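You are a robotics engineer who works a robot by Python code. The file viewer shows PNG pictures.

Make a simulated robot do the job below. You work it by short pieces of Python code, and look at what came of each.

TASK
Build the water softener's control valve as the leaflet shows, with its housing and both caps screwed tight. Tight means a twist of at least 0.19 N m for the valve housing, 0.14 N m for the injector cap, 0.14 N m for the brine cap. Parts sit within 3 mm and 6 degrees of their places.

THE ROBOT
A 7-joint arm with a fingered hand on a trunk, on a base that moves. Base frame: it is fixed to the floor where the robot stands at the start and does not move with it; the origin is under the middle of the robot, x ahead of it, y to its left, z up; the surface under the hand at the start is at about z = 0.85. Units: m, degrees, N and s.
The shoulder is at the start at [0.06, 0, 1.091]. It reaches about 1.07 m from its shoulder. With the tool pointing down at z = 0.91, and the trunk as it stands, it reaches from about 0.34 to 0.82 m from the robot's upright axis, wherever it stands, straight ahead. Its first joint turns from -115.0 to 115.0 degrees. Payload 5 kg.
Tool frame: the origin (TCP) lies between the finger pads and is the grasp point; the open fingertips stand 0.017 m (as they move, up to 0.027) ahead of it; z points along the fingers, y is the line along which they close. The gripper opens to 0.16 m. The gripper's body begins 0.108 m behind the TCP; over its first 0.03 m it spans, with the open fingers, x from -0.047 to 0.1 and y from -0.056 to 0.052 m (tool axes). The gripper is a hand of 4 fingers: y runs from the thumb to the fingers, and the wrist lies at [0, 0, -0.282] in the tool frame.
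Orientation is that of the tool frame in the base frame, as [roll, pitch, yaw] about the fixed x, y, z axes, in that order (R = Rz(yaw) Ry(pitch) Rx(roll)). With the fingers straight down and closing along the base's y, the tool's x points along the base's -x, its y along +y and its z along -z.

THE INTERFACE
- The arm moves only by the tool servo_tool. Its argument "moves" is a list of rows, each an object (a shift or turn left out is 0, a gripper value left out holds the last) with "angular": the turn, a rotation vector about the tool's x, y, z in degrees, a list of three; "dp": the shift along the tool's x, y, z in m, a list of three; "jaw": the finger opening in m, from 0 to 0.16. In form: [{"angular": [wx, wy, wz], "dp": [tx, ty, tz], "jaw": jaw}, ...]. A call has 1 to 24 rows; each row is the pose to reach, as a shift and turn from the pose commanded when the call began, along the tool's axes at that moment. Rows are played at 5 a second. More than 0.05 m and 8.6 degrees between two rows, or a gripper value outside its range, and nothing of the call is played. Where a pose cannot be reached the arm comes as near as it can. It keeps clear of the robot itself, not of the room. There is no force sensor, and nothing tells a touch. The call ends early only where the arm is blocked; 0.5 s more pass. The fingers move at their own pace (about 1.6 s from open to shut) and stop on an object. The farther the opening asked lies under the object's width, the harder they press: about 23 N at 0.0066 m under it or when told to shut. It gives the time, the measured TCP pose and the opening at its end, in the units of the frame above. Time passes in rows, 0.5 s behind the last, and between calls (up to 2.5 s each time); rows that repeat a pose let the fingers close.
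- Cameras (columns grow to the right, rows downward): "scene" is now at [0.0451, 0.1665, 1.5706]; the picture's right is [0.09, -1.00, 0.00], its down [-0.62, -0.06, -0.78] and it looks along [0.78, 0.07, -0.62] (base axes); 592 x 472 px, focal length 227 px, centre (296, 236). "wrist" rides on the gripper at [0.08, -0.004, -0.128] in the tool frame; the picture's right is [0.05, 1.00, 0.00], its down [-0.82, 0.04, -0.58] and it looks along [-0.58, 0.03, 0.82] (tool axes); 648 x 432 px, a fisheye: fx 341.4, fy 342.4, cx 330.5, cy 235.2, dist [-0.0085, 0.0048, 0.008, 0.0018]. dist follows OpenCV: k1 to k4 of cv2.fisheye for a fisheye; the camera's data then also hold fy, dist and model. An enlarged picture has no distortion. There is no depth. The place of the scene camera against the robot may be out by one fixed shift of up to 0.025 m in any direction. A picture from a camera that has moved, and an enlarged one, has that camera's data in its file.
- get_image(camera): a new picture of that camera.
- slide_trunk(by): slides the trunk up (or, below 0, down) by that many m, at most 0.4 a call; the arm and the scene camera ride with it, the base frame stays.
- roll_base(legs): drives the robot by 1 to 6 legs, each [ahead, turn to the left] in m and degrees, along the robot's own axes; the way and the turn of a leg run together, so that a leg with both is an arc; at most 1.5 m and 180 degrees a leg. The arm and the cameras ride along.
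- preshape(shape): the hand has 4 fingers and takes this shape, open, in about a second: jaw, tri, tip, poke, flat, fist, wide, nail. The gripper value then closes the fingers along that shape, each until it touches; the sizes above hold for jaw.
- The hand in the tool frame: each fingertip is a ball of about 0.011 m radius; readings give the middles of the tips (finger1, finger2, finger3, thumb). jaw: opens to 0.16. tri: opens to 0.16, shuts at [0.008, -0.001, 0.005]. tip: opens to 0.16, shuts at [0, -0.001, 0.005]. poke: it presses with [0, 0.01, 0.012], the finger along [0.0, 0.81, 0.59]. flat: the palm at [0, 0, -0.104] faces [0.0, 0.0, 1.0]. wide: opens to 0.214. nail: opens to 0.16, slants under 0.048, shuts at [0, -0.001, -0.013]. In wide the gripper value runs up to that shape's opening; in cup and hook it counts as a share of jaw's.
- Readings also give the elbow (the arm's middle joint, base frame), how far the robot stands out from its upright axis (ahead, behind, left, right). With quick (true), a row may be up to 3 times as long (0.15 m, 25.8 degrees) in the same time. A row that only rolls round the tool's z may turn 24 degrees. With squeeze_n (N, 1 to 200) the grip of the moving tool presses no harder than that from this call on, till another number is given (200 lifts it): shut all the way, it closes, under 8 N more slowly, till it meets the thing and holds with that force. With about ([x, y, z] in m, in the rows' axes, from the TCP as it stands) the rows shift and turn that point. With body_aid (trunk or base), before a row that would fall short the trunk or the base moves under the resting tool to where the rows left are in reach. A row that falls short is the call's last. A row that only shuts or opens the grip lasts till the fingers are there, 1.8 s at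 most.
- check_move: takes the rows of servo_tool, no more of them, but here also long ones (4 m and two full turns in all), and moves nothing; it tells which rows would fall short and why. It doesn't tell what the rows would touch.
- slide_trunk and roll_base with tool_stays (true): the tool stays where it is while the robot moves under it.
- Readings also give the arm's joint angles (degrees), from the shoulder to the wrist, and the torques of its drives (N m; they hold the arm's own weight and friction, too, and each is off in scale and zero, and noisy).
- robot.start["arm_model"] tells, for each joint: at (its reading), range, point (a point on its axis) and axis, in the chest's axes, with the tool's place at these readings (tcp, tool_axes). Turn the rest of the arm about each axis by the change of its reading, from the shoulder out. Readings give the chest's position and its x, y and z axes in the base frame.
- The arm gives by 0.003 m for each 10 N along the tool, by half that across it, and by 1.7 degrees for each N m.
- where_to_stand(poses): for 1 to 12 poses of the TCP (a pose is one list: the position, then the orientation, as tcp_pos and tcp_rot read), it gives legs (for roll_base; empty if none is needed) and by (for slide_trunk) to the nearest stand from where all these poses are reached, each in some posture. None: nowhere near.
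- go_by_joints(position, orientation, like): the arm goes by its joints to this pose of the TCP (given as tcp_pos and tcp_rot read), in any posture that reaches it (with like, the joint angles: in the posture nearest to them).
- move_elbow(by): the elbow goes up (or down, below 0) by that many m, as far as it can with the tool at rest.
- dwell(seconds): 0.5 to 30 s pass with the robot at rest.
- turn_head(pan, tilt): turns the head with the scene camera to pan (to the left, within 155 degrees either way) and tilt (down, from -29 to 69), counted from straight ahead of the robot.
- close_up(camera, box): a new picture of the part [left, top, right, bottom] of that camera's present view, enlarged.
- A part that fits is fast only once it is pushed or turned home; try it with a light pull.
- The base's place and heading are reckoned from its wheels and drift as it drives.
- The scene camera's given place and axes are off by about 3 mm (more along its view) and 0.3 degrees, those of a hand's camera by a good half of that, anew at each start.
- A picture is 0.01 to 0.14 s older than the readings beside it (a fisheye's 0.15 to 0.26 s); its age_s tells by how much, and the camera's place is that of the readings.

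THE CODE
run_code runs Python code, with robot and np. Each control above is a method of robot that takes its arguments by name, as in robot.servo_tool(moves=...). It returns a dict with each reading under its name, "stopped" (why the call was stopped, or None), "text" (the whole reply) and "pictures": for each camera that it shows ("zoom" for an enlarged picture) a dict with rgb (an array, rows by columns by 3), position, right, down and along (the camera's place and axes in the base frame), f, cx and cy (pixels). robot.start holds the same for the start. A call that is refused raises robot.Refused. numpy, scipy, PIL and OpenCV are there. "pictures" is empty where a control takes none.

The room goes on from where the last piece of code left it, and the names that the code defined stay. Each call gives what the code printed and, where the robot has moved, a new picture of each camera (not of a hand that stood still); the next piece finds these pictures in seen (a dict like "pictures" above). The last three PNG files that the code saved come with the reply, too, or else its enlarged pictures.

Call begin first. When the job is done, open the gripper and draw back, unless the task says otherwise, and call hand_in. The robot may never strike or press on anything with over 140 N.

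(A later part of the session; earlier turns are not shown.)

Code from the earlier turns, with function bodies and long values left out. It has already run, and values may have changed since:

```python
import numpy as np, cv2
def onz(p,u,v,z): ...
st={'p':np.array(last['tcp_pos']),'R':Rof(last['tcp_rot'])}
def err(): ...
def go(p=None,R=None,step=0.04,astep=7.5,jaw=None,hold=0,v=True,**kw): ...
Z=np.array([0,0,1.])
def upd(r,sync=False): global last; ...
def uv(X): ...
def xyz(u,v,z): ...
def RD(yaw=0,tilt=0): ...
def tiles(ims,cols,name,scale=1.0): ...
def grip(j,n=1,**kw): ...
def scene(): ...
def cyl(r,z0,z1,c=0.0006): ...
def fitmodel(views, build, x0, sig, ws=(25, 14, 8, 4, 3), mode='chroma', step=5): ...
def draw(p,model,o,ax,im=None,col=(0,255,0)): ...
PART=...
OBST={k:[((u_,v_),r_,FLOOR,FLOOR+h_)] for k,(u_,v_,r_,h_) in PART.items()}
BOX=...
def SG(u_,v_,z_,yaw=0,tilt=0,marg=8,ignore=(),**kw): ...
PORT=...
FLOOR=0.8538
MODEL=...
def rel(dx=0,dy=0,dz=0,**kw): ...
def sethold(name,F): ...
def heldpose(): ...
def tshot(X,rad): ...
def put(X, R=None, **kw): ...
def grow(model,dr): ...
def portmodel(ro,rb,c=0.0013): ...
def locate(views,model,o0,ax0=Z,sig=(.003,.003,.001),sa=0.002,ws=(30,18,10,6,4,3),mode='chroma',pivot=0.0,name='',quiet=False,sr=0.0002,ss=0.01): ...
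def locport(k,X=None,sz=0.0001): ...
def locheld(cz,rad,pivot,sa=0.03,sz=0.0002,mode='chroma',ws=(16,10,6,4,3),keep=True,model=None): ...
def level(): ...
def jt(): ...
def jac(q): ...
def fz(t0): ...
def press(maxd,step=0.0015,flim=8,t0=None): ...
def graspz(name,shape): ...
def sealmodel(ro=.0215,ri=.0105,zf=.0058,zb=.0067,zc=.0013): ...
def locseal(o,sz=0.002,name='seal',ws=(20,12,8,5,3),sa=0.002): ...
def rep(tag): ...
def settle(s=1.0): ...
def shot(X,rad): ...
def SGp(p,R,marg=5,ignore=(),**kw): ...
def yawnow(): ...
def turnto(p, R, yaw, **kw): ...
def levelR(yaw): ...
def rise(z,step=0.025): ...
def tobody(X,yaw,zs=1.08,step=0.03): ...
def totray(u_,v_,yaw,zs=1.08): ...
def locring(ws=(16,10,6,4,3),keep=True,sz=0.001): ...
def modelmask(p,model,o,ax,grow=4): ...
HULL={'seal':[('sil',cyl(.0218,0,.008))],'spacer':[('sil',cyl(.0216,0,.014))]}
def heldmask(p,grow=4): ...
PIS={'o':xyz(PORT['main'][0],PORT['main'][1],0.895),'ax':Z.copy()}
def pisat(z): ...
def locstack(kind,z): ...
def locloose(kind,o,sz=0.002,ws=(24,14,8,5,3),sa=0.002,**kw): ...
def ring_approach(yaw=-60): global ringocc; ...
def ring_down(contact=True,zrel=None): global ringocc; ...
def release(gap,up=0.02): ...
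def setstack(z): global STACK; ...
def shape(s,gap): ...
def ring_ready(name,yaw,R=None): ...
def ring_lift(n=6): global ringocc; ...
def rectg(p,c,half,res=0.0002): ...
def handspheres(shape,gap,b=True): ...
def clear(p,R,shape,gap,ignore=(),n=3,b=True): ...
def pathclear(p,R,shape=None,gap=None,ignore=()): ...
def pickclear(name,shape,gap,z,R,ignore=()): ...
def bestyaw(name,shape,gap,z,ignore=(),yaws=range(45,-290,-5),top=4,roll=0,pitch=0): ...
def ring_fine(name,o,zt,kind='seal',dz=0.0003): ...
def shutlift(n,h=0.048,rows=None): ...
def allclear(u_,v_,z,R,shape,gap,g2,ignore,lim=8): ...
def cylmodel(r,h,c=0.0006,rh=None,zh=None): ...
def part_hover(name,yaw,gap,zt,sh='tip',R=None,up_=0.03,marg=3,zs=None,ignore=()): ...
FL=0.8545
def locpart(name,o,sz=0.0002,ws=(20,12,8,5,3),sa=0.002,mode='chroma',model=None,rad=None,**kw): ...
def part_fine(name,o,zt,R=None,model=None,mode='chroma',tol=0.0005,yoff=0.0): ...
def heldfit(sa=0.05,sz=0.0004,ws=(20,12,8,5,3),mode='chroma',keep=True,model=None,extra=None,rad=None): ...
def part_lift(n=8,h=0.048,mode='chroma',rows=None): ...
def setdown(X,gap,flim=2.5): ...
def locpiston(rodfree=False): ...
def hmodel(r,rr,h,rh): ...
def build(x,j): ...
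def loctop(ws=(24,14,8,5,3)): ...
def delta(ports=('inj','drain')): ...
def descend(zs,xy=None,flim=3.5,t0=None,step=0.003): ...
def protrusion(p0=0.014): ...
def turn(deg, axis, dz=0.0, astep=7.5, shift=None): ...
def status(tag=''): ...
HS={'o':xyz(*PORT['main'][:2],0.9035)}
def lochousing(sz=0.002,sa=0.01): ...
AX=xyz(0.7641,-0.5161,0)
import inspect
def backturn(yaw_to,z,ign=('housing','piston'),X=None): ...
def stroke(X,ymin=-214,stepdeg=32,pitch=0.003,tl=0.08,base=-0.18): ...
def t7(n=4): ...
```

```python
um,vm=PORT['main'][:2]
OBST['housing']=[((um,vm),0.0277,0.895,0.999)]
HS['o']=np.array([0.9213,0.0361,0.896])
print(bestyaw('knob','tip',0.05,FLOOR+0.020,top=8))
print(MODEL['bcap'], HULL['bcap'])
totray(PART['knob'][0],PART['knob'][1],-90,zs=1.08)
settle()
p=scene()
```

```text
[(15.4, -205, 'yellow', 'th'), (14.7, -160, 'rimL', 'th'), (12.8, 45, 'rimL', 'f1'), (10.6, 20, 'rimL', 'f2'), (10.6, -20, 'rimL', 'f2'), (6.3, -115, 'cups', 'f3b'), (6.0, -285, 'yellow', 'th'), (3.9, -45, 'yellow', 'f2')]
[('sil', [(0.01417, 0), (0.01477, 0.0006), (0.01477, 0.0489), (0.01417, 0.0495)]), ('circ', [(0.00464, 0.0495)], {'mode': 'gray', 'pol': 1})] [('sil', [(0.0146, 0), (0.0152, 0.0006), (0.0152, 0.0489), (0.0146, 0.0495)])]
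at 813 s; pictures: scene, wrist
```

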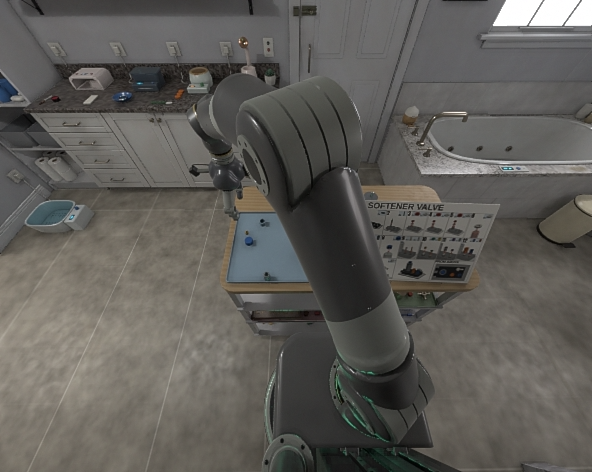

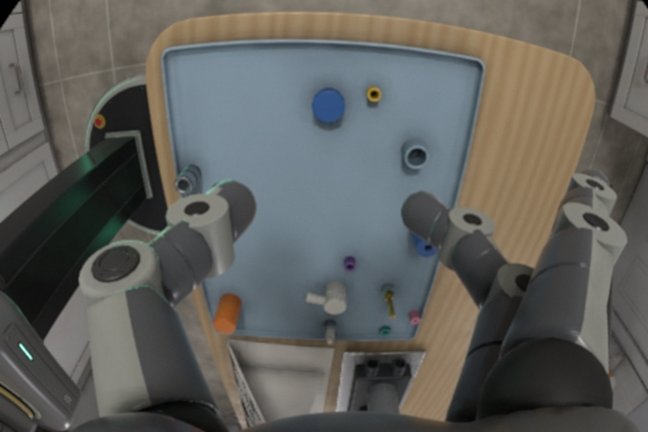

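```python
import os,glob
print(os.getcwd())
fs=sorted(glob.glob('*.png'),key=os.path.getmtime)
print([f for f in fs if not f[0].isdigit()])
print(len(fs), fs[:60])
```

```text
/workdir/runs/start0
['look.png', 'c.png', 'b.png', 'a.png']
4 ['look.png', 'c.png', 'b.png', 'a.png']
at 813 s; pictures: none, as the robot has not moved
```

```python
z1=robot.close_up(camera='scene',box=[365,198,505,290])
z2=robot.close_up(camera='scene',box=[375,230,435,285])
z3=robot.close_up(camera='scene',box=[425,230,485,285])
```

```text
at 813 s; pictures: 1223_zoom.png, 1224_zoom.png, 1225_zoom.png
```

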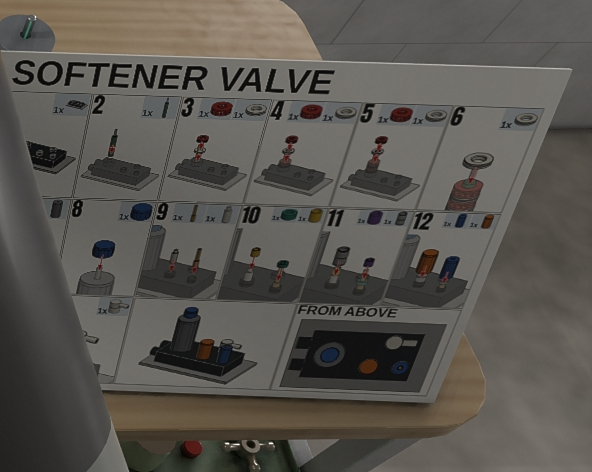

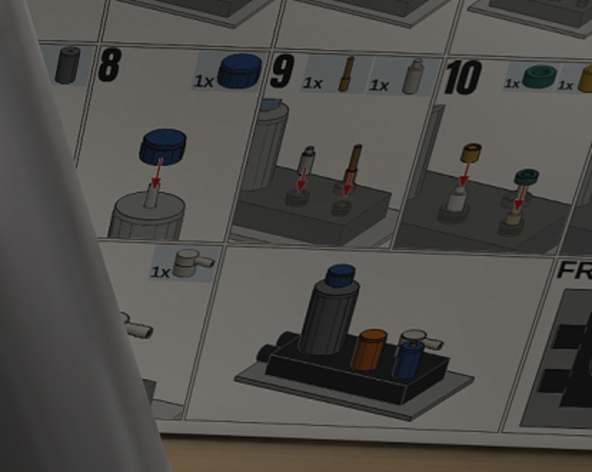

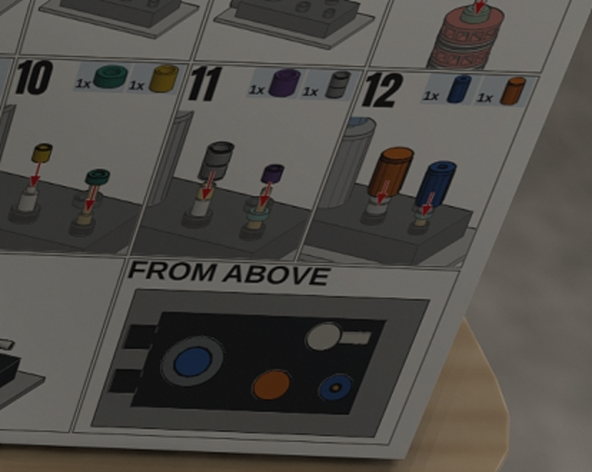

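```python
print(cylmodel(0.0165,0.0193))
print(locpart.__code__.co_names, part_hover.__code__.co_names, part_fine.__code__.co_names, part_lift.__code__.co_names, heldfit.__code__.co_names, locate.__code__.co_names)
shape('tip',0.05)
ku,kv=PART['knob'][:2]
X=xyz(ku,kv,FLOOR+0.055)
turnto(xyz(ku,kv,1.0),RD(-160),-160) if False else None
SG(ku,kv,1.0,-160)
SG(ku,kv,FLOOR+0.055,-160)
p=shot(xyz(ku,kv,FL+0.01),0.035)
```

```text
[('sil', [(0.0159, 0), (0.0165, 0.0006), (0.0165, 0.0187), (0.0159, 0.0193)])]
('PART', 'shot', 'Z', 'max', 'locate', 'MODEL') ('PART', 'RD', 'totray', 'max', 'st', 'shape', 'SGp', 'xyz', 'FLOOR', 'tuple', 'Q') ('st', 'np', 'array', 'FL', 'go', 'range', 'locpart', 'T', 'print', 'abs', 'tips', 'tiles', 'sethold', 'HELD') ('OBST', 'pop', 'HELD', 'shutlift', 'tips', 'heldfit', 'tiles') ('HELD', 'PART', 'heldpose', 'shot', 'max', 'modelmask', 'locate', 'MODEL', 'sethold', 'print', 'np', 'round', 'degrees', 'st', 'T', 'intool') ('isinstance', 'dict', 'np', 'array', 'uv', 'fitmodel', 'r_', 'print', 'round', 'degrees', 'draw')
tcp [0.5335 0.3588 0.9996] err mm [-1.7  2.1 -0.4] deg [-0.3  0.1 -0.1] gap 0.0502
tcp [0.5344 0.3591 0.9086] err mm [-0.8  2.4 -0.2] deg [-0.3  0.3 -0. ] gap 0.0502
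at 819 s; pictures: scene, wrist, 1230_zoom.png
```

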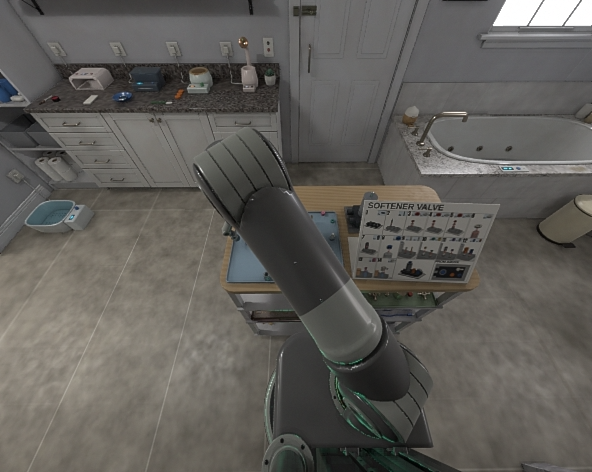

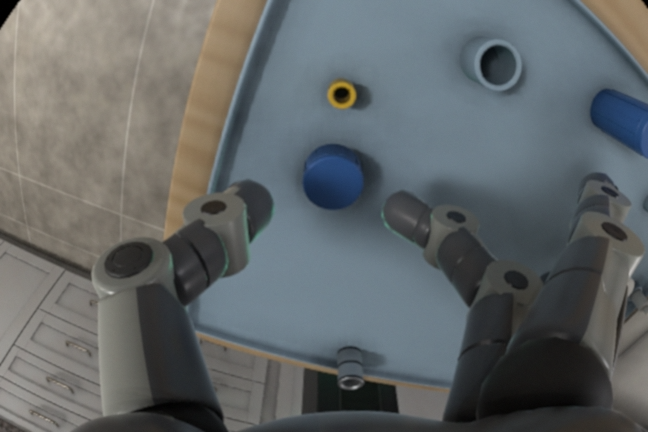

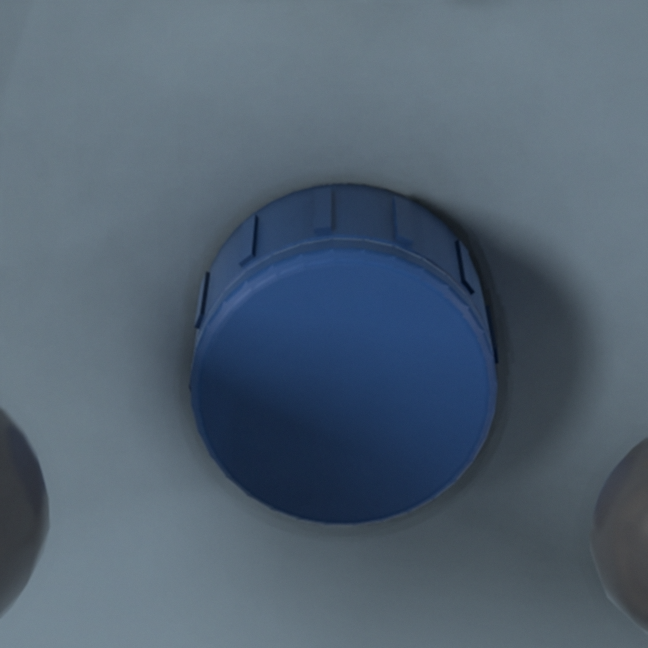

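```python
import dis,io,contextlib
def brief(f):
    out=[]
    for ins in dis.get_instructions(f):
        if ins.opname.startswith(('LOAD_','STORE_')) and ins.argrepr: out.append(('=' if ins.opname.startswith('STORE') else '')+str(ins.argrepr).replace('NULL + ','').replace('NULL|self + ','.'))
        elif ins.opname in('RETURN_VALUE','UNPACK_SEQUENCE'): out.append('<'+ins.opname+str(ins.arg or '')+'>')
    print(f.__name__,' '.join(out)); 
    for c in f.__code__.co_consts:
        if hasattr(c,'co_code'):
            print('   inner',c.co_name,' '.join([('=' if i.opname.startswith('STORE') else '')+str(i.argrepr) for i in dis.get_instructions(c) if i.argrepr and i.opname.startswith(('LOAD_','STORE_'))]))
for f in (fitmodel,locate,locpart,part_hover,part_fine,part_lift,heldfit,sethold,heldpose,put,level,shutlift,release,press,descend,setdown,locport,delta,tobody,totray): brief(f); print()
```

```text
fitmodel np array + NULL|self x0 float =x, x copy + NULL|self =x0 np array + NULL|self sig float =sig ws =w =data enumerate + NULL views <UNPACK_SEQUENCE2> =j, p build x, j <UNPACK_SEQUENCE3> =model, o =ax enumerate + NULL samples + NULL p, model o frame + NULL ax step <UNPACK_SEQUENCE2> =i, S S len + NULL S 'q' 0 len + NULL model, i 2 model, i 2 =opt findedges + NULL p, S w opt get + NULL|self 'mode' mode opt get + NULL|self 'pol' 0 <UNPACK_SEQUENCE2> =e =ok e S 'e' data append + NULL|self j, i sub + NULL S ok build data f sig views w x0 <code object f at 0x55801a1da670, file "code30", line 73> =f least_squares + NULL f x x0 sig 15 None ('max_nfev', 'diff_step') =s x0 s x sig =x f s x np linalg pinv + NULL|self s jac T s jac =cov dict + NULL x np sqrt + NULL|self np diag + NULL|self cov sig np mean + NULL|self np abs + NULL|self f r 1.2 len + NULL f r data ('x', 'sd', 'inl',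 'n', 'data') <RETURN_VALUE>
   inner f x0 y sig =x =res =cache data =j, i =S j, cache build x, j =m, o =ax, m o frame + NULL ax cache, j cache, j =m, o =F len + NULL S 't' 0 pts3 + NULL m, i 1 o, F S 'ia' S 'aa' 1 S 't' None None None pts3 + NULL m, i 1 o, F S 'ib' S 'ab' S 't' None None None =X res append + NULL|self np sum + NULL|self proj + NULL views j X S 'e' S 'n' 1 np concatenate + NULL|self res =r, r f =r max + NULL 0.7 w 5 =sc np r_ np sign + NULL|self r sc np sqrt + NULL|self np log1p + NULL|self r, sc 2 1.5 y

locate isinstance + NULL views dict views =views np array + NULL|self ax0 =ax0 uv + NULL np array + NULL|self o0 pivot ax0 =c0 uv + NULL ax0 =a0, a0 None 2 a0 2 =a0 model pivot <code object build at 0x7f87f393bdd0, file "code45", line 9> =build fitmodel + NULL views, build np r_ c0, a0 0 0 np r_ sig, sa sa, sr ss ws, mode 4 ('ws', 'mode', 'step') =F build F 'x' 0 <UNPACK_SEQUENCE3> =m =o =ax o F 'o' ax F 'ax' m F 'model' quiet print + NULL name 'o' np round + NULL|self uv + NULL o 1000 2 'tilt' np round + NULL|self np degrees + NULL|self F 'x' 3 5 2 'dr %.2f s %.3f' F 'x' 5 1000 F 'x' 6 'sd' np round + NULL|self np r_ F 'sd' None 3 1000 np degrees + NULL|self F 'sd' 3 5 2 'inl %.2f n %d' F 'inl' F 'n' views p =p draw + NULL p m o ax None None -1 None None -1 =p F 'vis' F <RETURN_VALUE> =p
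   inner build axof + NULL x 3 x 4 =ax grow + NULL model x 5 mm r z =mm, mm 0 mm 1 r z =r, z r 1 x 6 z =z =r mm 2 =m =r =mm =z m xyz + NULL x None 3 pivot ax ax =z =r =z =r =mm

locpart PART name 2 None <UNPACK_SEQUENCE2> =r_, h_ shot + NULL o, h_ 2 Z rad max + NULL 0.022 0.45 h_ r_ =p locate + NULL p, model MODEL name o 0.002 0.002 sz sa, ws name, mode h_ 2 ('sig', 'sa', 'ws', 'name', 'mode', 'pivot') kw <RETURN_VALUE>

part_hover PART name <UNPACK_SEQUENCE4> =u_, v_ =r_, h_ R RD + NULL yaw R =R totray + NULL u_, v_ yaw, zs max + NULL 1.02 st 'p' 2 ('zs',) shape + NULL sh, gap SGp + NULL xyz + NULL u_, v_ FLOOR zt up_ R, marg name tuple + NULL ignore 0.03 False ('marg', 'ignore', 'step', 'v') Q + NULL

part_fine R st 'R' R =R np array + NULL|self o 0 o 1 FL =o R yoff zt <code object tcp at 0x7f87f22843c0, file "code94", line 10> =tcp go + NULL tcp o R 0.007 False ('step', 'v') range + NULL 4 =it locpart + NULL name, o model, mode ('model', 'mode') =F np array + NULL|self F 'o' None 2 FL =o st 'R' T tcp o st 'p' =e print + NULL e 1000 abs + NULL e 0 tol abs + NULL e 1 tol 1.6 it 3 go + NULL st 'p' 0.8 tcp o st 'p' False ('v',) tips + NULL tiles + NULL F 'vis' 1 'a.png' sethold + NULL name, F name HELD 'part' zt 0.005 HELD 'zg' F <RETURN_VALUE>
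   inner tcp o zt 0.005 Z R np array + NULL|self 0 yoff 0.005

part_lift OBST pop + NULL|self HELD 'part' None shutlift + NULL n, h rows tips + NULL heldfit + NULL mode ('mode',) =F tiles + NULL F 'vis' 1 'b.png' F <RETURN_VALUE>

heldfit HELD 'name' =name PART name 2 None <UNPACK_SEQUENCE2> =r_, h_ heldpose + NULL <UNPACK_SEQUENCE2> =o, ax shot + NULL o, h_ 2 ax rad max + NULL 0.022 0.45 h_ r_ =p extra p 'mask' modelmask + NULL p extra p 'mask' locate + NULL p, model MODEL name o, ax 0.001 0.001 sz sa HELD 'zg' name, ws mode 0.0001 0.005 ('sig', 'sa', 'pivot', 'name', 'ws', 'mode', 'sr', 'ss') =F keep sethold + NULL name, F print + NULL '  in hand tilt' np round + NULL|self np degrees + NULL|self st 'R' T F 'ax' None 2 2 'foot' np round + NULL|self intool + NULL F 'o' 1000 2 F <RETURN_VALUE>

sethold HELD update + NULL|self name intool + NULL F 'o' st 'R' T F 'ax' ('name', 'o', 'ax')

heldpose st 'p' st 'R' HELD 'o' st 'R' HELD 'ax' <RETURN_VALUE>

put R st 'R' R =R go + NULL np array + NULL|self X R HELD 'o' R kw <RETURN_VALUE>

level st 'R' HELD 'ax' =ax np cross + NULL|self ax Z =w Rot from_rotvec + NULL|self w as_matrix + NULL|self st 'R' <RETURN_VALUE>

shutlift st 'p' copy + NULL|self =p0 last 'shape' 'nail' =nail rows nail 3 2 =rows nail (0.004, 0.008, 0.014) 0.006 0.014 list + NULL np arange + NULL|self 0.022 h 0.004 0.008 =zs play + NULL p0 st 'R' 0.0 rows zs z =z, p0 z Z st 'R' 0.0 =z n ('squeeze_n',) <RETURN_VALUE> =z

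release grip + NULL gap 2 HELD clear + NULL|self go + NULL st 'p' up Z 0.008 False ('step', 'v')

press t0 jt + NULL t0 =t0 st 'p' copy + NULL|self =p0 0 =d d, maxd 1e-06 min + NULL d, step maxd =d go + NULL p0, d Z False ('v',) fz + NULL t0 =f print + NULL 'down %.1f  zerr %.1f  F %.1f' d 1000 err + NULL 0 2 1000 f 'gap' last 'finger_gap' f, flim d <RETURN_VALUE> d, maxd 1e-06 d <RETURN_VALUE>

descend t0 jt + NULL t0 =t0 zs =z heldpose + NULL <UNPACK_SEQUENCE2> =o, _ np array + NULL|self xy o None 2 xy None 2 z =X put + NULL X, step False 1 ('step', 'v', 'hold') fz + NULL t0 =f print + NULL 'z %.1f F %.1f zerr %.1f' z 1000 f err + NULL 0 2 1000 f, flim

setdown HELD 'name' =name put + NULL X 0.002 Z level + NULL 0.004 False ('step', 'v') settle + NULL jt + NULL =t0 press + NULL 0.006 0.001 flim, t0 ('step', 'flim', 't0') go + NULL st 'p' 0.0006 Z False ('v',) heldpose + NULL <UNPACK_SEQUENCE2> =o, _ grip + NULL gap 2 HELD clear + NULL|self locpart + NULL name np array + NULL|self o 0 o 1 FL =F uv + NULL F 'o' <UNPACK_SEQUENCE3> =u_, v_ =_ PART name 2 None <UNPACK_SEQUENCE2> =r_, h_ u_, v_ r_, h_ PART name u_, v_ r_ FLOOR FLOOR h_ OBST name tiles + NULL F 'vis' 1 'a.png' go + NULL st 'p' 0.04 Z 0.012 False ('step', 'v')

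locport X xyz + NULL PORT k None 3 X =X tshot + NULL X RO k 1.3 0.004 =p locate + NULL p portmodel + NULL RO k BORE k X 0.002 0.002 sz 0.002 (24, 14, 8, 5, 3) k ('sig', 'sa', 'ws', 'name') <RETURN_VALUE>

delta ports k =k locport + NULL k =Fs =k np mean + NULL|self zip + NULL Fs, ports F k <UNPACK_SEQUENCE2> =F, k F 'o' xyz + NULL PORT k None 3 =k =F 0 =d 0 d 2 Fs F =F, F 'vis' 0 =F delta =vis d <RETURN_VALUE> =k =k =F =F

tobody rise + NULL zs HELD levelR + NULL yaw RD + NULL yaw =R turnto + NULL xyz + NULL 0.78 -0.33 zs R, yaw step 6 ('step', 'astep') np array + NULL|self X HELD R HELD 'o' 0 =p, zs p 2 SGp + NULL p, R step False ('step', 'v')

totray rise + NULL zs uv + NULL st 'p' 1 -0.4 SGp + NULL xyz + NULL 0.78 -0.33 st 'p' 2 RD + NULL yawnow + NULL False ('v',) turnto + NULL xyz + NULL u_, v_ zs RD + NULL yaw yaw
at 819 s; pictures: none, as the robot has not moved
```

```python
def fitdims(views,o0,r0,h0,rh=None,mode='chroma',c=0.0006,ws=(24,14,8,5,3),sh=0.002,z=None):
    if isinstance(views,dict): views=[views]
    z=FL if z is None else z
    def build(x,j):
        return cylmodel(x[2],x[3],c=c,rh=(x[4] if rh else None)), np.array([x[0],x[1],z]), Z
    F=fitmodel(views,build,[o0[0],o0[1],r0,h0,rh or 0.001],[0.003,0.003,0.001,sh,0.001],ws=ws,mode=mode,step=4)
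    m,o,ax=build(F['x'],0)
    F['o']=o; F['ax']=ax; F['model']=m
    print('uv',np.round(uv(o)*1000,2),'r h rh',np.round(F['x'][2:]*1000,2),'sd',np.round(F['sd']*1000,2),'inl %.2f n %d'%(F['inl'],F['n']))
    F['vis']=[draw(p,m,o,ax)[:,:,::-1] for p in views]
    return F
F=fitdims(p,xyz(ku,kv,FL),0.0165,0.0193)
tiles(F['vis'],1,'a.png')
```

```text
uv [641.1  -32.28 854.5 ] r h rh [16.65 18.99  1.  ] sd [0.03 0.04 0.03 0.15 1.  ] inl 0.92 n 258
at 819 s; pictures: a.png
```

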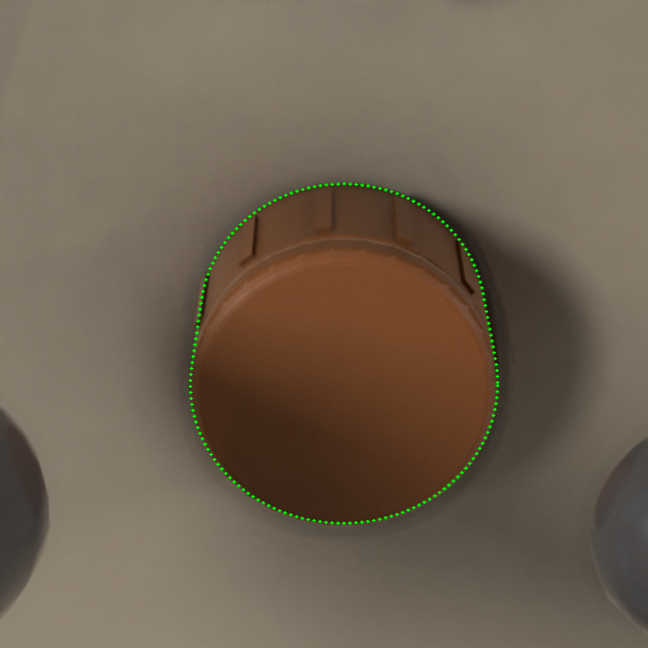

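```python
def fitdims(views,o0,r0,h0,rh=None,mode='chroma',c=0.0006,ws=(24,14,8,5,3),sh=0.002,z=None):
    if isinstance(views,dict): views=[views]
    z=FL if z is None else z
    def build(x,j):
        return cylmodel(x[2],x[3],c=c,rh=(x[4] if rh else None)), np.array([x[0],x[1],z]), Z
    F=fitmodel(views,build,[o0[0],o0[1],r0,h0,rh or 0.001],[0.003,0.003,0.001,sh,0.001],ws=ws,mode=mode,step=4)
    m,o,ax=build(F['x'],0)
    F['o']=o; F['ax']=ax; F['model']=m
    print('uv',np.round(uv(o)*1000,2),'r h rh',np.round(F['x'][2:]*1000,2),'sd',np.round(F['sd']*1000,2),'inl %.2f n %d'%(F['inl'],F['n']))
    F['vis']=[draw(p,m,o,ax) for p in views]
    return F
MODEL['knob']=F['model']; HULL['knob']=cylmodel(0.0172,0.0193)
PART['knob']=(ku,kv,0.01665,0.019)
F=part_fine('knob',F['o'],0.019)
status()
```

```text
knob o [641.2  -32.05 854.63] tilt [0.01 0.06] dr 0.08 s 0.003 sd [0.1  0.04 0.19 0.11 0.09] inl 0.83 n 365
[ 0.1732 -0.1819 -0.    ]
gap 0.0502 [[30.0, 124.2, -15.3], [0.4, 35.1, 6.3], [-29.6, 124.9, -14.4], [0.0, -38.7, 4.6]]
 yaw -160 z 873.5 err [ 0.2  2.1 -0.9] [-0.3  0.2  0.1] T [ -2.26 -30.46  -4.29 -12.53   0.05   0.34  -0.2 ] gap 0.0502
at 821 s; pictures: scene, wrist, a.png
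```

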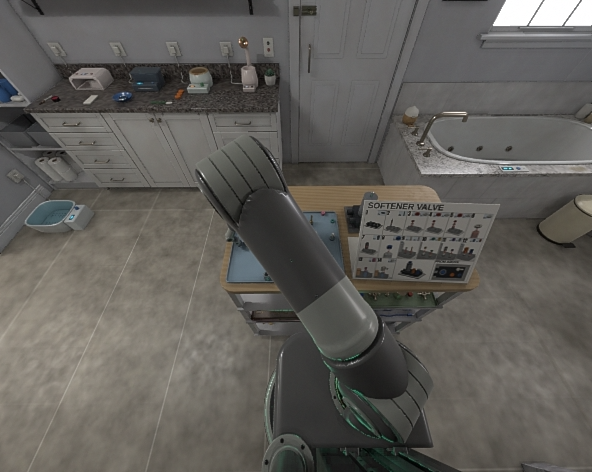

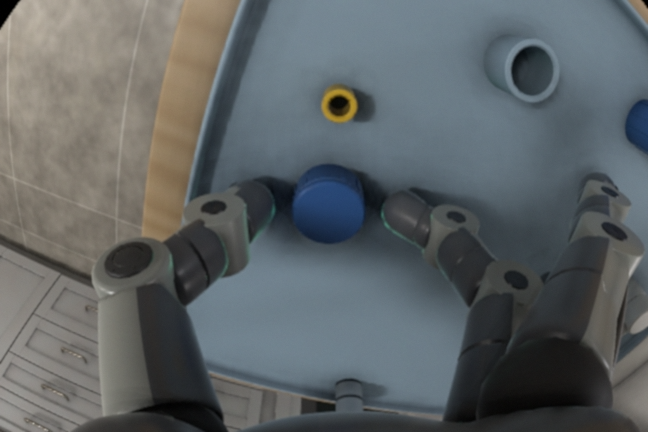

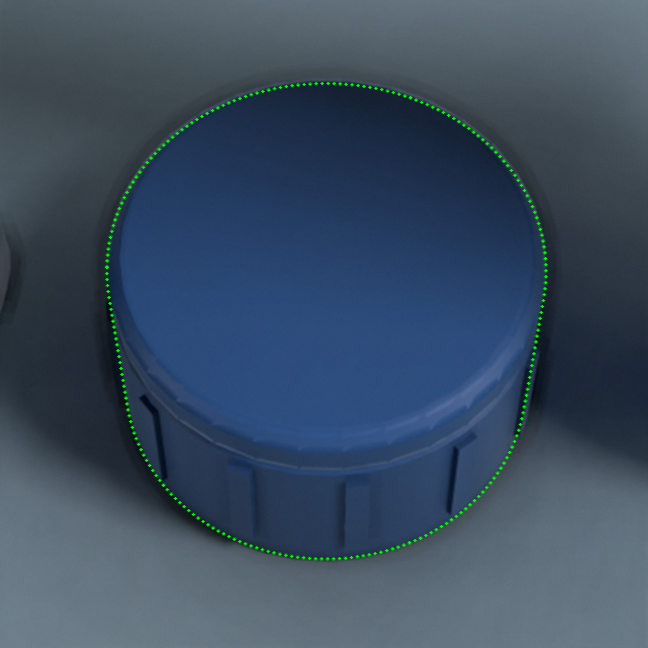

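```python
F=part_lift(10,0.048)
status()
```

```text
gap 0.0294 [[29.8, 94.8, 5.5], [0.3, 25.7, 6.4], [-29.7, 94.4, 4.5], [0.0, -26.2, 3.6]]
knob o [641.02 -32.74 900.88] tilt [ 2.23 -0.32] dr 0.08 s 0.003 sd [0.19 0.09 0.35 0.65 0.38] inl 0.90 n 256
  in hand tilt [1.98 1.06] foot [-0.23  0.4  18.62]
 yaw -160 z 919.5 err [0.8 0.6 1.5] [-0.3  0.2  0.1] T [ -2.09 -29.72  -4.34 -13.19   0.09   0.3   -0.19] gap 0.0294
at 825 s; pictures: scene, wrist, b.png
```

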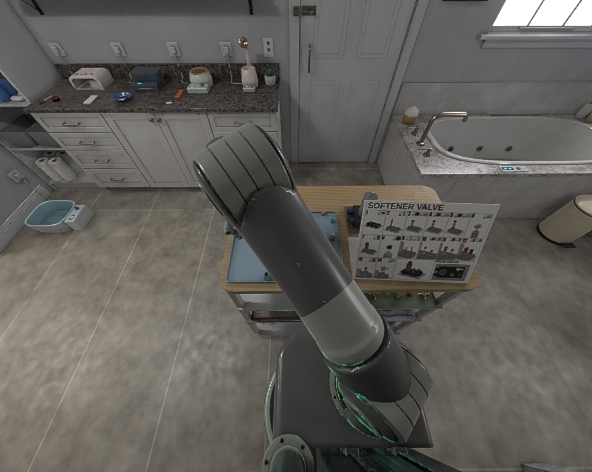

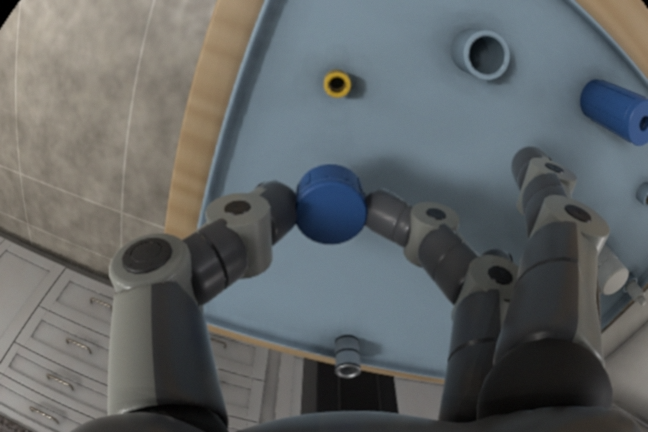

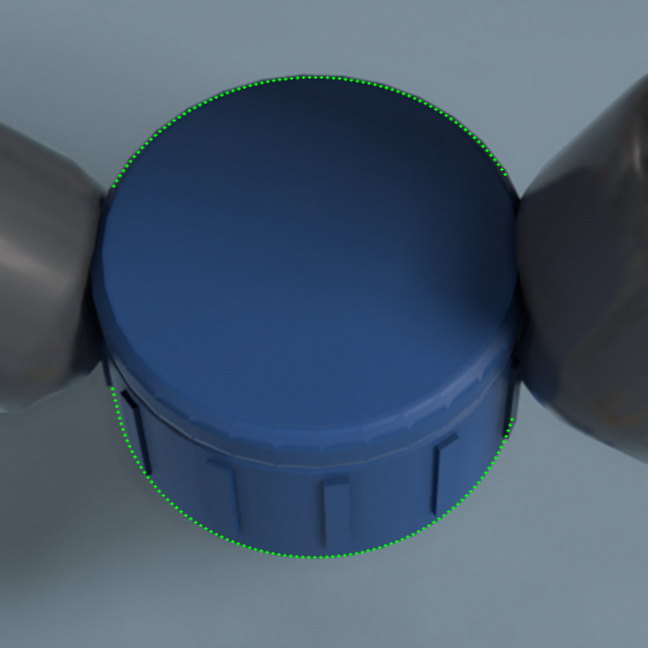

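```python
for f in (lochousing,protrusion,locpiston,tshot,levelR,turnto,fz,err): brief(f); print()
print(MODEL['housing'],MODEL['piston'],PIS if 'PIS' in globals() else None)
F=heldfit(sa=0.012)
X=np.array([AX[0],AX[1],0])
tobody(X,-160,zs=1.09)
settle(); status()
p=tshot(np.array([AX[0],AX[1],1.005]),0.036)
```

```text
lochousing shot + NULL HS 'o' 0.062 Z 0.07 =p, p 'mask' modelmask + NULL p 'sil' cyl + NULL 0.0045 0.104 0.13 HS 'o' Z 6 p 'mask' MODEL 'housing' 0 'circ' (0.0046, 0.1022) 'gray' (0.3, 1) 1 ('mode', 'arc', 'pol') =m locate + NULL p, m HS 'o' 0.002 0.002 sz sa 0.087 (20, 12, 8, 5, 3) 'gray' 'housing' 5e-05 0.002 ('sig', 'sa', 'pivot', 'ws', 'mode', 'name', 'sr', 'ss') =F, F <RETURN_VALUE>

protrusion HELD heldpose + NULL HS 'o' Z <UNPACK_SEQUENCE2> =o =ax o 0.1022 ax =top shot + NULL top 0.008 ax 0.04 =p ax top <code object build at 0x7f87f277c710, file "code113", line 6> =build dict + NULL p =pm, p 'mask' modelmask + NULL p 'sil' cyl + NULL 0.0045 0.006 0.03 top ax 6 pm 'mask' fitmodel + NULL pm build (0, 0, 0, 0) (0.001, 0.001, 0.0005, 0.0001) (14, 8, 5, 3) 4 ('ws', 'step') =F, build F 'x' 0 <UNPACK_SEQUENCE3> =m =c =_ ax c <code object b2 at 0x7f87f273e830, file "code113", line 10> =b2 fitmodel + NULL p b2, p0 0 0.003 0.0005 (24, 14, 8, 5, 3) 3 ('ws', 'step') =F2 draw + NULL p, m c ax =im draw + NULL p b2 F2 'x' 0 'im' im None None -1 None None -1 protrusion =vis F2 'x' 0 <RETURN_VALUE>
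   inner build 'circ' 0.0274 x 3 0.0 'gray' (-1, -0.25) ('mode', 'arc') 'circ' (0.0046, 0.0) 'gray' (0.3, 1) 1 ('mode', 'arc', 'pol') top x 0 U x 1 V x 2 Z ax
   inner b2 'sil' cyl + NULL 0.00403 0 x 0 0.0008 'gray' x 0 0.003 ('mode', 'zmin') c x 1 st 'R' None None 1 ax

locpiston settle + NULL look + NULL PIS 'o' 0.095 PIS 'ax' 0.045 =p HELD heldmask + NULL p False =m rodfree m modelmask + NULL p 'sil' cyl + NULL 0.0045 0.108 0.127 PIS 'o' PIS 'ax' 8 =m fingermask + NULL p m p 'mask' locate + NULL p withz + NULL MODEL 'piston' min + NULL STACK 0.895 0.018 0.092 ('zmin',) PIS 'o' PIS 'ax' (0.0005, 0.0005, 0.0002) 0.01 0.012 'piston' (20, 12, 8, 5, 3) ('sig', 'sa', 'pivot', 'name', 'ws') =F PIS update + NULL|self F 'o' F 'ax' ('o', 'ax') F <RETURN_VALUE>

tshot shot + NULL X, rad =p HELD p 'mask' heldmask + NULL p p 'mask' p <RETURN_VALUE>

levelR RD + NULL yaw =R, R HELD 'ax' =ax np cross + NULL|self ax Z =w Rot from_rotvec + NULL|self w max + NULL np linalg norm + NULL|self w 1e-09 np arcsin + NULL|self np linalg norm + NULL|self w as_matrix + NULL|self R <RETURN_VALUE>

turnto yawnow + NULL =y0 int + NULL abs + NULL yaw, y0 120 1 =n st 'p' copy + NULL|self =p0 range + NULL 1 n 1 =k SGp + NULL p0 np array + NULL|self p p0 k n Rz + NULL yaw, y0 k, n 1 R 'v' False kw

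fz jac + NULL last 'joint angles' 2 =J jt + NULL t0 =d 1 3 =w float + NULL J, w d, w J, w J, w <RETURN_VALUE>

err np array + NULL|self last 'tcp_pos' st 'p' =e np degrees + NULL|self Rot from_matrix + NULL|self Rof + NULL last 'tcp_rot' st 'R' T as_rotvec + NULL|self =a e, a <RETURN_VALUE>

[('sil', [(np.float64(0.027682466002449176), 0.0), (np.float64(0.027682466002449176), np.float64(0.09423864454846698)), (np.float64(0.02742695980428816), np.float64(0.10173864454846697)), (np.float64(0.02692695980428816), np.float64(0.10223864454846697))], {'mode': 'gray'}), ('circ', [(np.float64(0.0045275332053753186), np.float64(0.10223864454846697))], {'mode': 'gray', 'pol': 1})] [('sil', [(0.009139999999999999, 0), (0.01014, 0.001), (0.01014, 0.0931), (0.009139999999999999, 0.0941)], {'zmin': 0.0}), ('sil', [(0.00323, 0.0941), (0.00403, 0.0949), (0.00403, 0.125), (0.00323, 0.1258)])] {'o': array([0.9206, 0.0378, 0.8951]), 'ax': array([-0.0057, -0.0123,  0.9999])}
knob o [641.11 -32.73 901.08] tilt [ 2.24 -0.12] dr 0.07 s 0.003 sd [0.19 0.09 0.35 0.46 0.32] inl 0.91 n 256
  in hand tilt [2.06 0.88] foot [-0.14  0.42 18.42]
 yaw -160 z 1090.0 err [-0.8 -0.3 -1.6] [-0.  -0.1 -0. ] T [ -2.07 -28.48  -4.87 -16.24   0.1    0.19  -0.22] gap 0.0289
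at 833 s; pictures: scene, wrist, 1240_zoom.png, 1245_zoom.png
```

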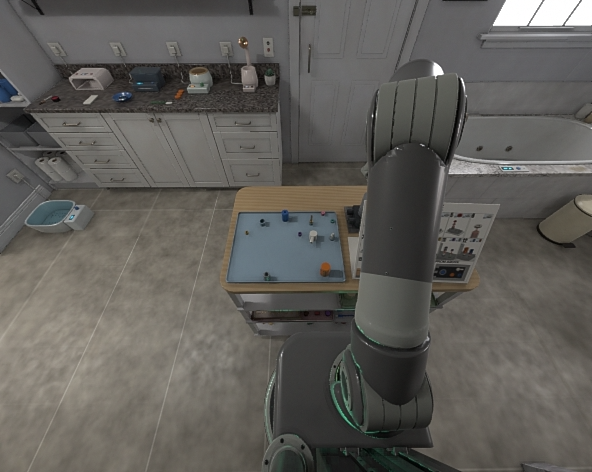

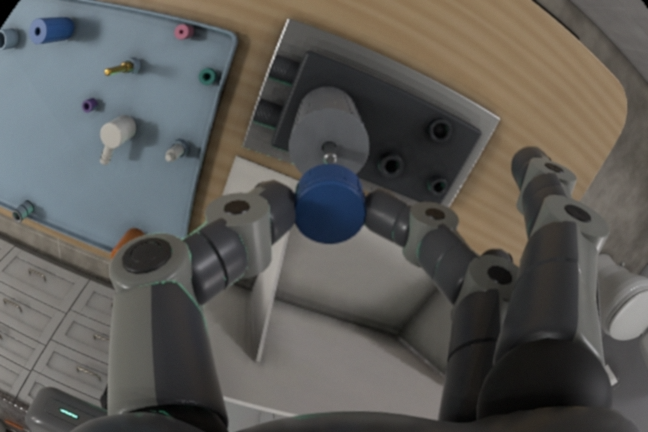

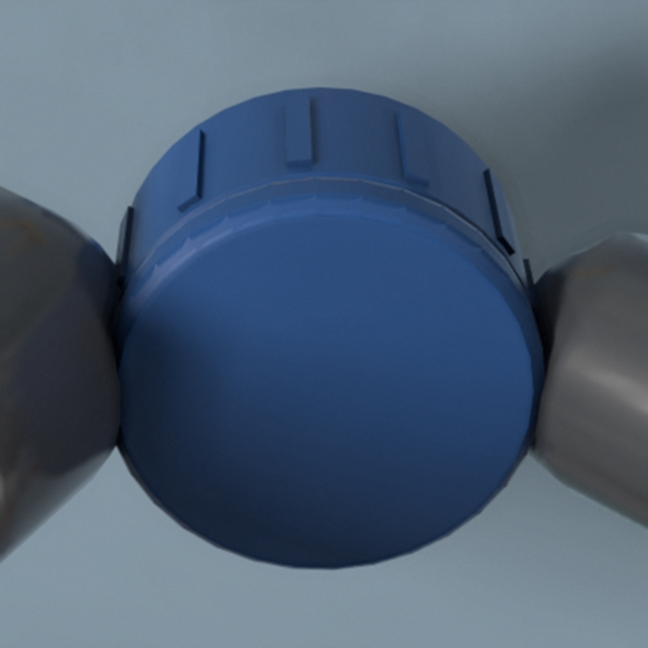

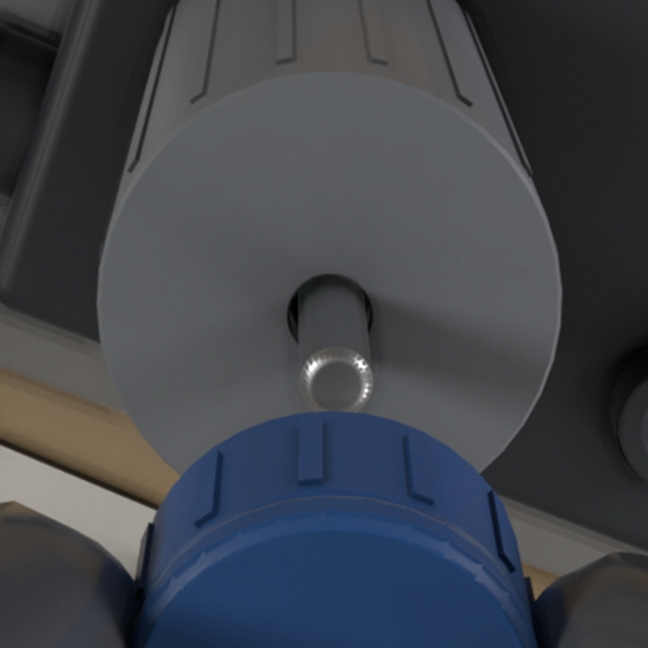

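```python
def loctop(p=None,sz=0.0003,rod=True):
    top=np.array([HS['o'][0],HS['o'][1],0.9975])
    if p is None: p=tshot(top+0.006*Z,0.036)
    pm=dict(p); pm['mask']=p['mask']|modelmask(p,[('sil',cyl(0.0048,0.004,0.026))],top,Z,6)
    m=[('circ',[(0.0274,0.0)],{'mode':'gray'})]
    F=locate(pm,m,top,sig=(0.002,0.002,sz),sa=0.002,ws=(24,14,8,5,3),mode='gray',name='htop',sr=0.0001,ss=0.0001)
    return F,p
F,p=loctop(p)
tiles(F['vis'],1,'a.png')
Xr=onz(p,337,381,1.021); print('rod top',uv(Xr)*1000)
Xh=onz(p,330,316,0.9975); print('hole',uv(Xh)*1000)
print('knob',uv(heldpose()[0])*1000)
```

```text
htop o [ 764.67 -516.64  997.88] tilt [-0.04 -0.  ] dr -0.35 s 0.000 sd [0.09 0.04 0.28 0.11 0.1 ] inl 0.95 n 270
rod top [ 765.1601 -516.8477 1021.    ]
hole [ 764.4626 -516.716   997.5   ]
knob [ 764.1    -516.1    1071.5963]
at 833 s; pictures: a.png
```

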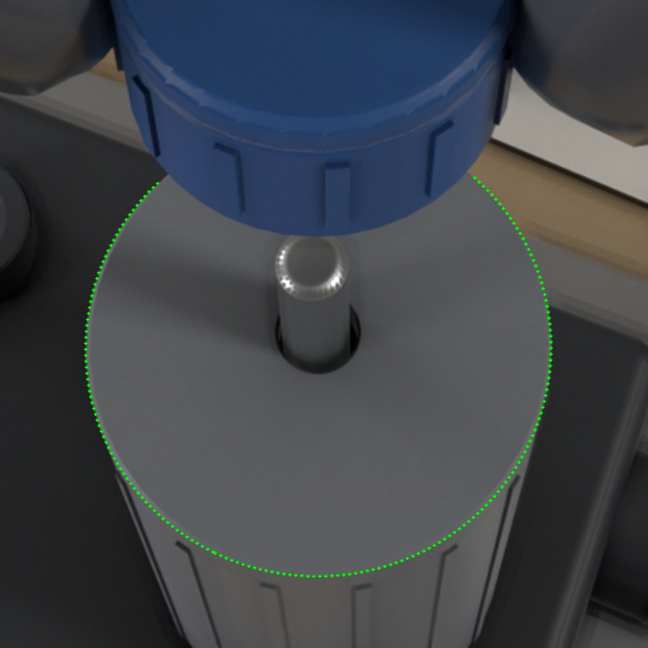

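```python
RODOFF=Xr-np.array([F['o'][0],F['o'][1],1.021]); RODOFF[2]=0; RODOFF*=0.7
HS['o'][:2]=F['o'][:2]
def rodxy(F): return np.array([F['o'][0],F['o'][1],0])+RODOFF
put(rodxy(F)+1.026*Z,step=0.012,v=False)
for it in range(3):
    Fh=heldfit(sa=0.012)
    F,p=loctop()
    e=rodxy(F)-heldpose()[0]; print('e',np.round(uv(e)[:2]*1000,2))
    if np.linalg.norm(e[:2])<0.0004: break
    go(st['p']+0.8*np.array([e[0],e[1],0]),v=False)
tiles([F['vis'][0],Fh['vis'][0]],2,'a.png'); status()
```

```text
knob o [ 765.19 -516.3  1026.2 ] tilt [-0.06 -0.11] dr 0.08 s 0.003 sd [0.17 0.09 0.35 0.46 0.35] inl 0.89 n 255
  in hand tilt [1.97 0.96] foot [ 0.2   0.02 18.23]
htop o [ 763.67 -517.52  997.64] tilt [-0.02  0.09] dr -0.10 s 0.000 sd [0.11 0.06 0.28 0.11 0.11] inl 0.78 n 202
e [-1.17 -1.36]
knob o [ 764.34 -517.34 1026.37] tilt [ 0.   -0.09] dr 0.06 s 0.002 sd [0.17 0.09 0.35 0.46 0.33] inl 0.89 n 257
  in hand tilt [2.04 0.96] foot [ 0.31  0.01 18.06]
htop o [ 763.59 -517.64  997.65] tilt [-0.01  0.09] dr -0.10 s 0.000 sd [0.11 0.06 0.28 0.11 0.11] inl 0.77 n 208
e [-0.41 -0.45]
knob o [ 764.07 -517.68 1026.54] tilt [ 0.08 -0.05] dr 0.05 s 0.002 sd [0.17 0.09 0.35 0.47 0.34] inl 0.89 n 255
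  in hand tilt [2.12 0.95] foot [ 0.38  0.02 17.89]
htop o [ 763.88 -517.9   997.73] tilt [0.01 0.06] dr -0.16 s 0.000 sd [0.11 0.06 0.27 0.11 0.11] inl 0.70 n 211
e [ 0.15 -0.36]
 yaw -160 z 1044.4 err [-0.6  1.  -0.3] [-0.1 -0.2 -0. ] T [ -1.54 -29.09  -4.93 -15.6    0.12   0.25  -0.24] gap 0.0289
at 838 s; pictures: scene, wrist, a.png
```

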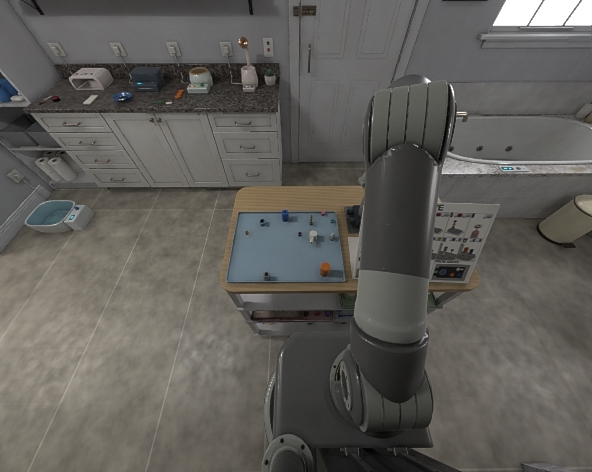

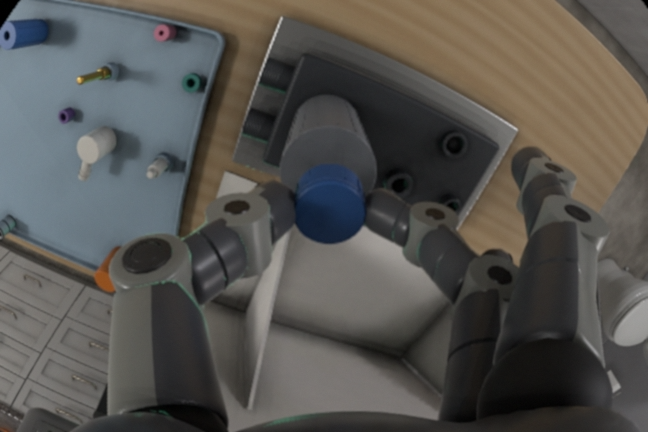

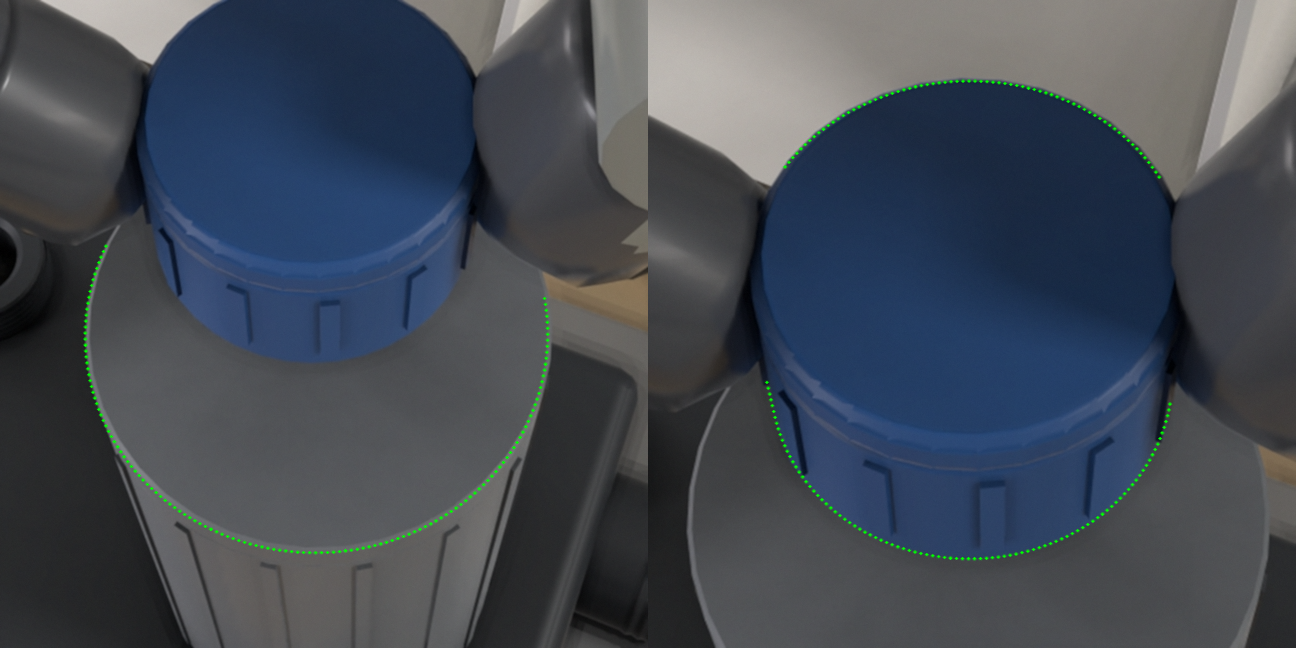

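```python
settle(); t0=jt()
d=press(0.022,step=0.002,flim=5,t0=t0)
print(heldpose()[0]); status()
```

```text
down 2.0  zerr -0.8  F -1.3 gap 0.0289
down 4.0  zerr -0.5  F -0.1 gap 0.0289
down 6.0  zerr -0.3  F -0.7 gap 0.0289
down 8.0  zerr -0.3  F 0.3 gap 0.0289
down 10.0  zerr 0.3  F 0.2 gap 0.0289
down 12.0  zerr -1.4  F -0.5 gap 0.0289
down 14.0  zerr -0.4  F 0.6 gap 0.0289
down 16.0  zerr -1.0  F -0.3 gap 0.0289
down 18.0  zerr -1.1  F -0.6 gap 0.0275
down 20.0  zerr 0.1  F 0.5 gap 0.0274
down 22.0  zerr 1.6  F 3.1 gap 0.0274
[0.9223 0.0351 1.0045]
 yaw -160 z 1022.4 err [0.3 0.8 1.6] [-0.2 -0.2 -0. ] T [ -1.07 -27.24  -5.14 -14.38   0.04   0.21  -0.21] gap 0.0274
at 844 s; pictures: scene, wrist
```

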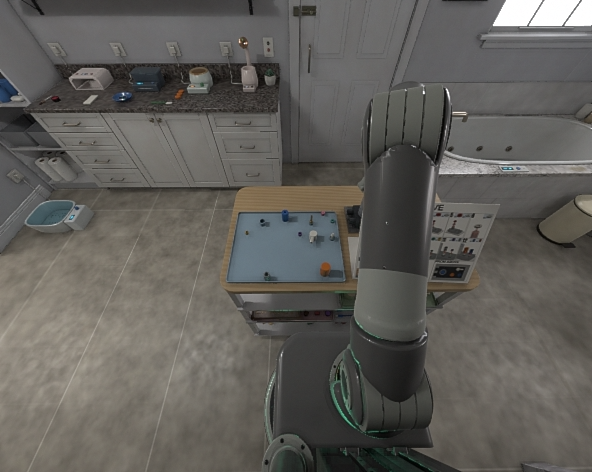

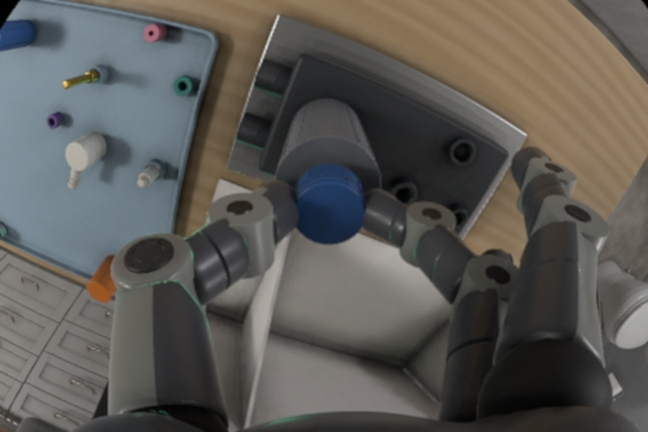

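```python
d=press(0.004,step=0.001,flim=10,t0=t0)
print(heldpose()[0]); status()
Fh=heldfit(sa=0.012,sz=0.003,keep=False)
F,p=loctop(sz=0.003)
tiles([F['vis'][0],Fh['vis'][0]],2,'a.png')
```

```text
down 1.0  zerr 0.9  F 5.3 gap 0.0274
down 2.0  zerr 1.5  F 6.8 gap 0.0275
down 3.0  zerr 2.9  F 7.8 gap 0.0275
down 4.0  zerr 3.6  F 9.7 gap 0.0278
[0.9223 0.0351 1.0005]
 yaw -160 z 1018.4 err [-0.9  1.5  3.6] [ 0.1 -0.2 -0. ] T [ -1.92 -24.07  -4.01 -10.63   0.06   0.16  -0.21] gap 0.0278
knob o [ 764.17 -517.71 1002.74] tilt [ 0.28 -0.48] dr 0.02 s 0.001 sd [0.34 0.17 0.71 0.48 0.4 ] inl 0.94 n 225
  in hand tilt [2.16 1.42] foot [ 0.54  0.11 15.7 ]
htop o [ 764.15 -517.13  995.  ] tilt [-0.    0.05] dr 0.02 s -0.000 sd [0.26 0.12 0.66 0.11 0.11] inl 0.75 n 161
at 847 s; pictures: scene, wrist, a.png
```

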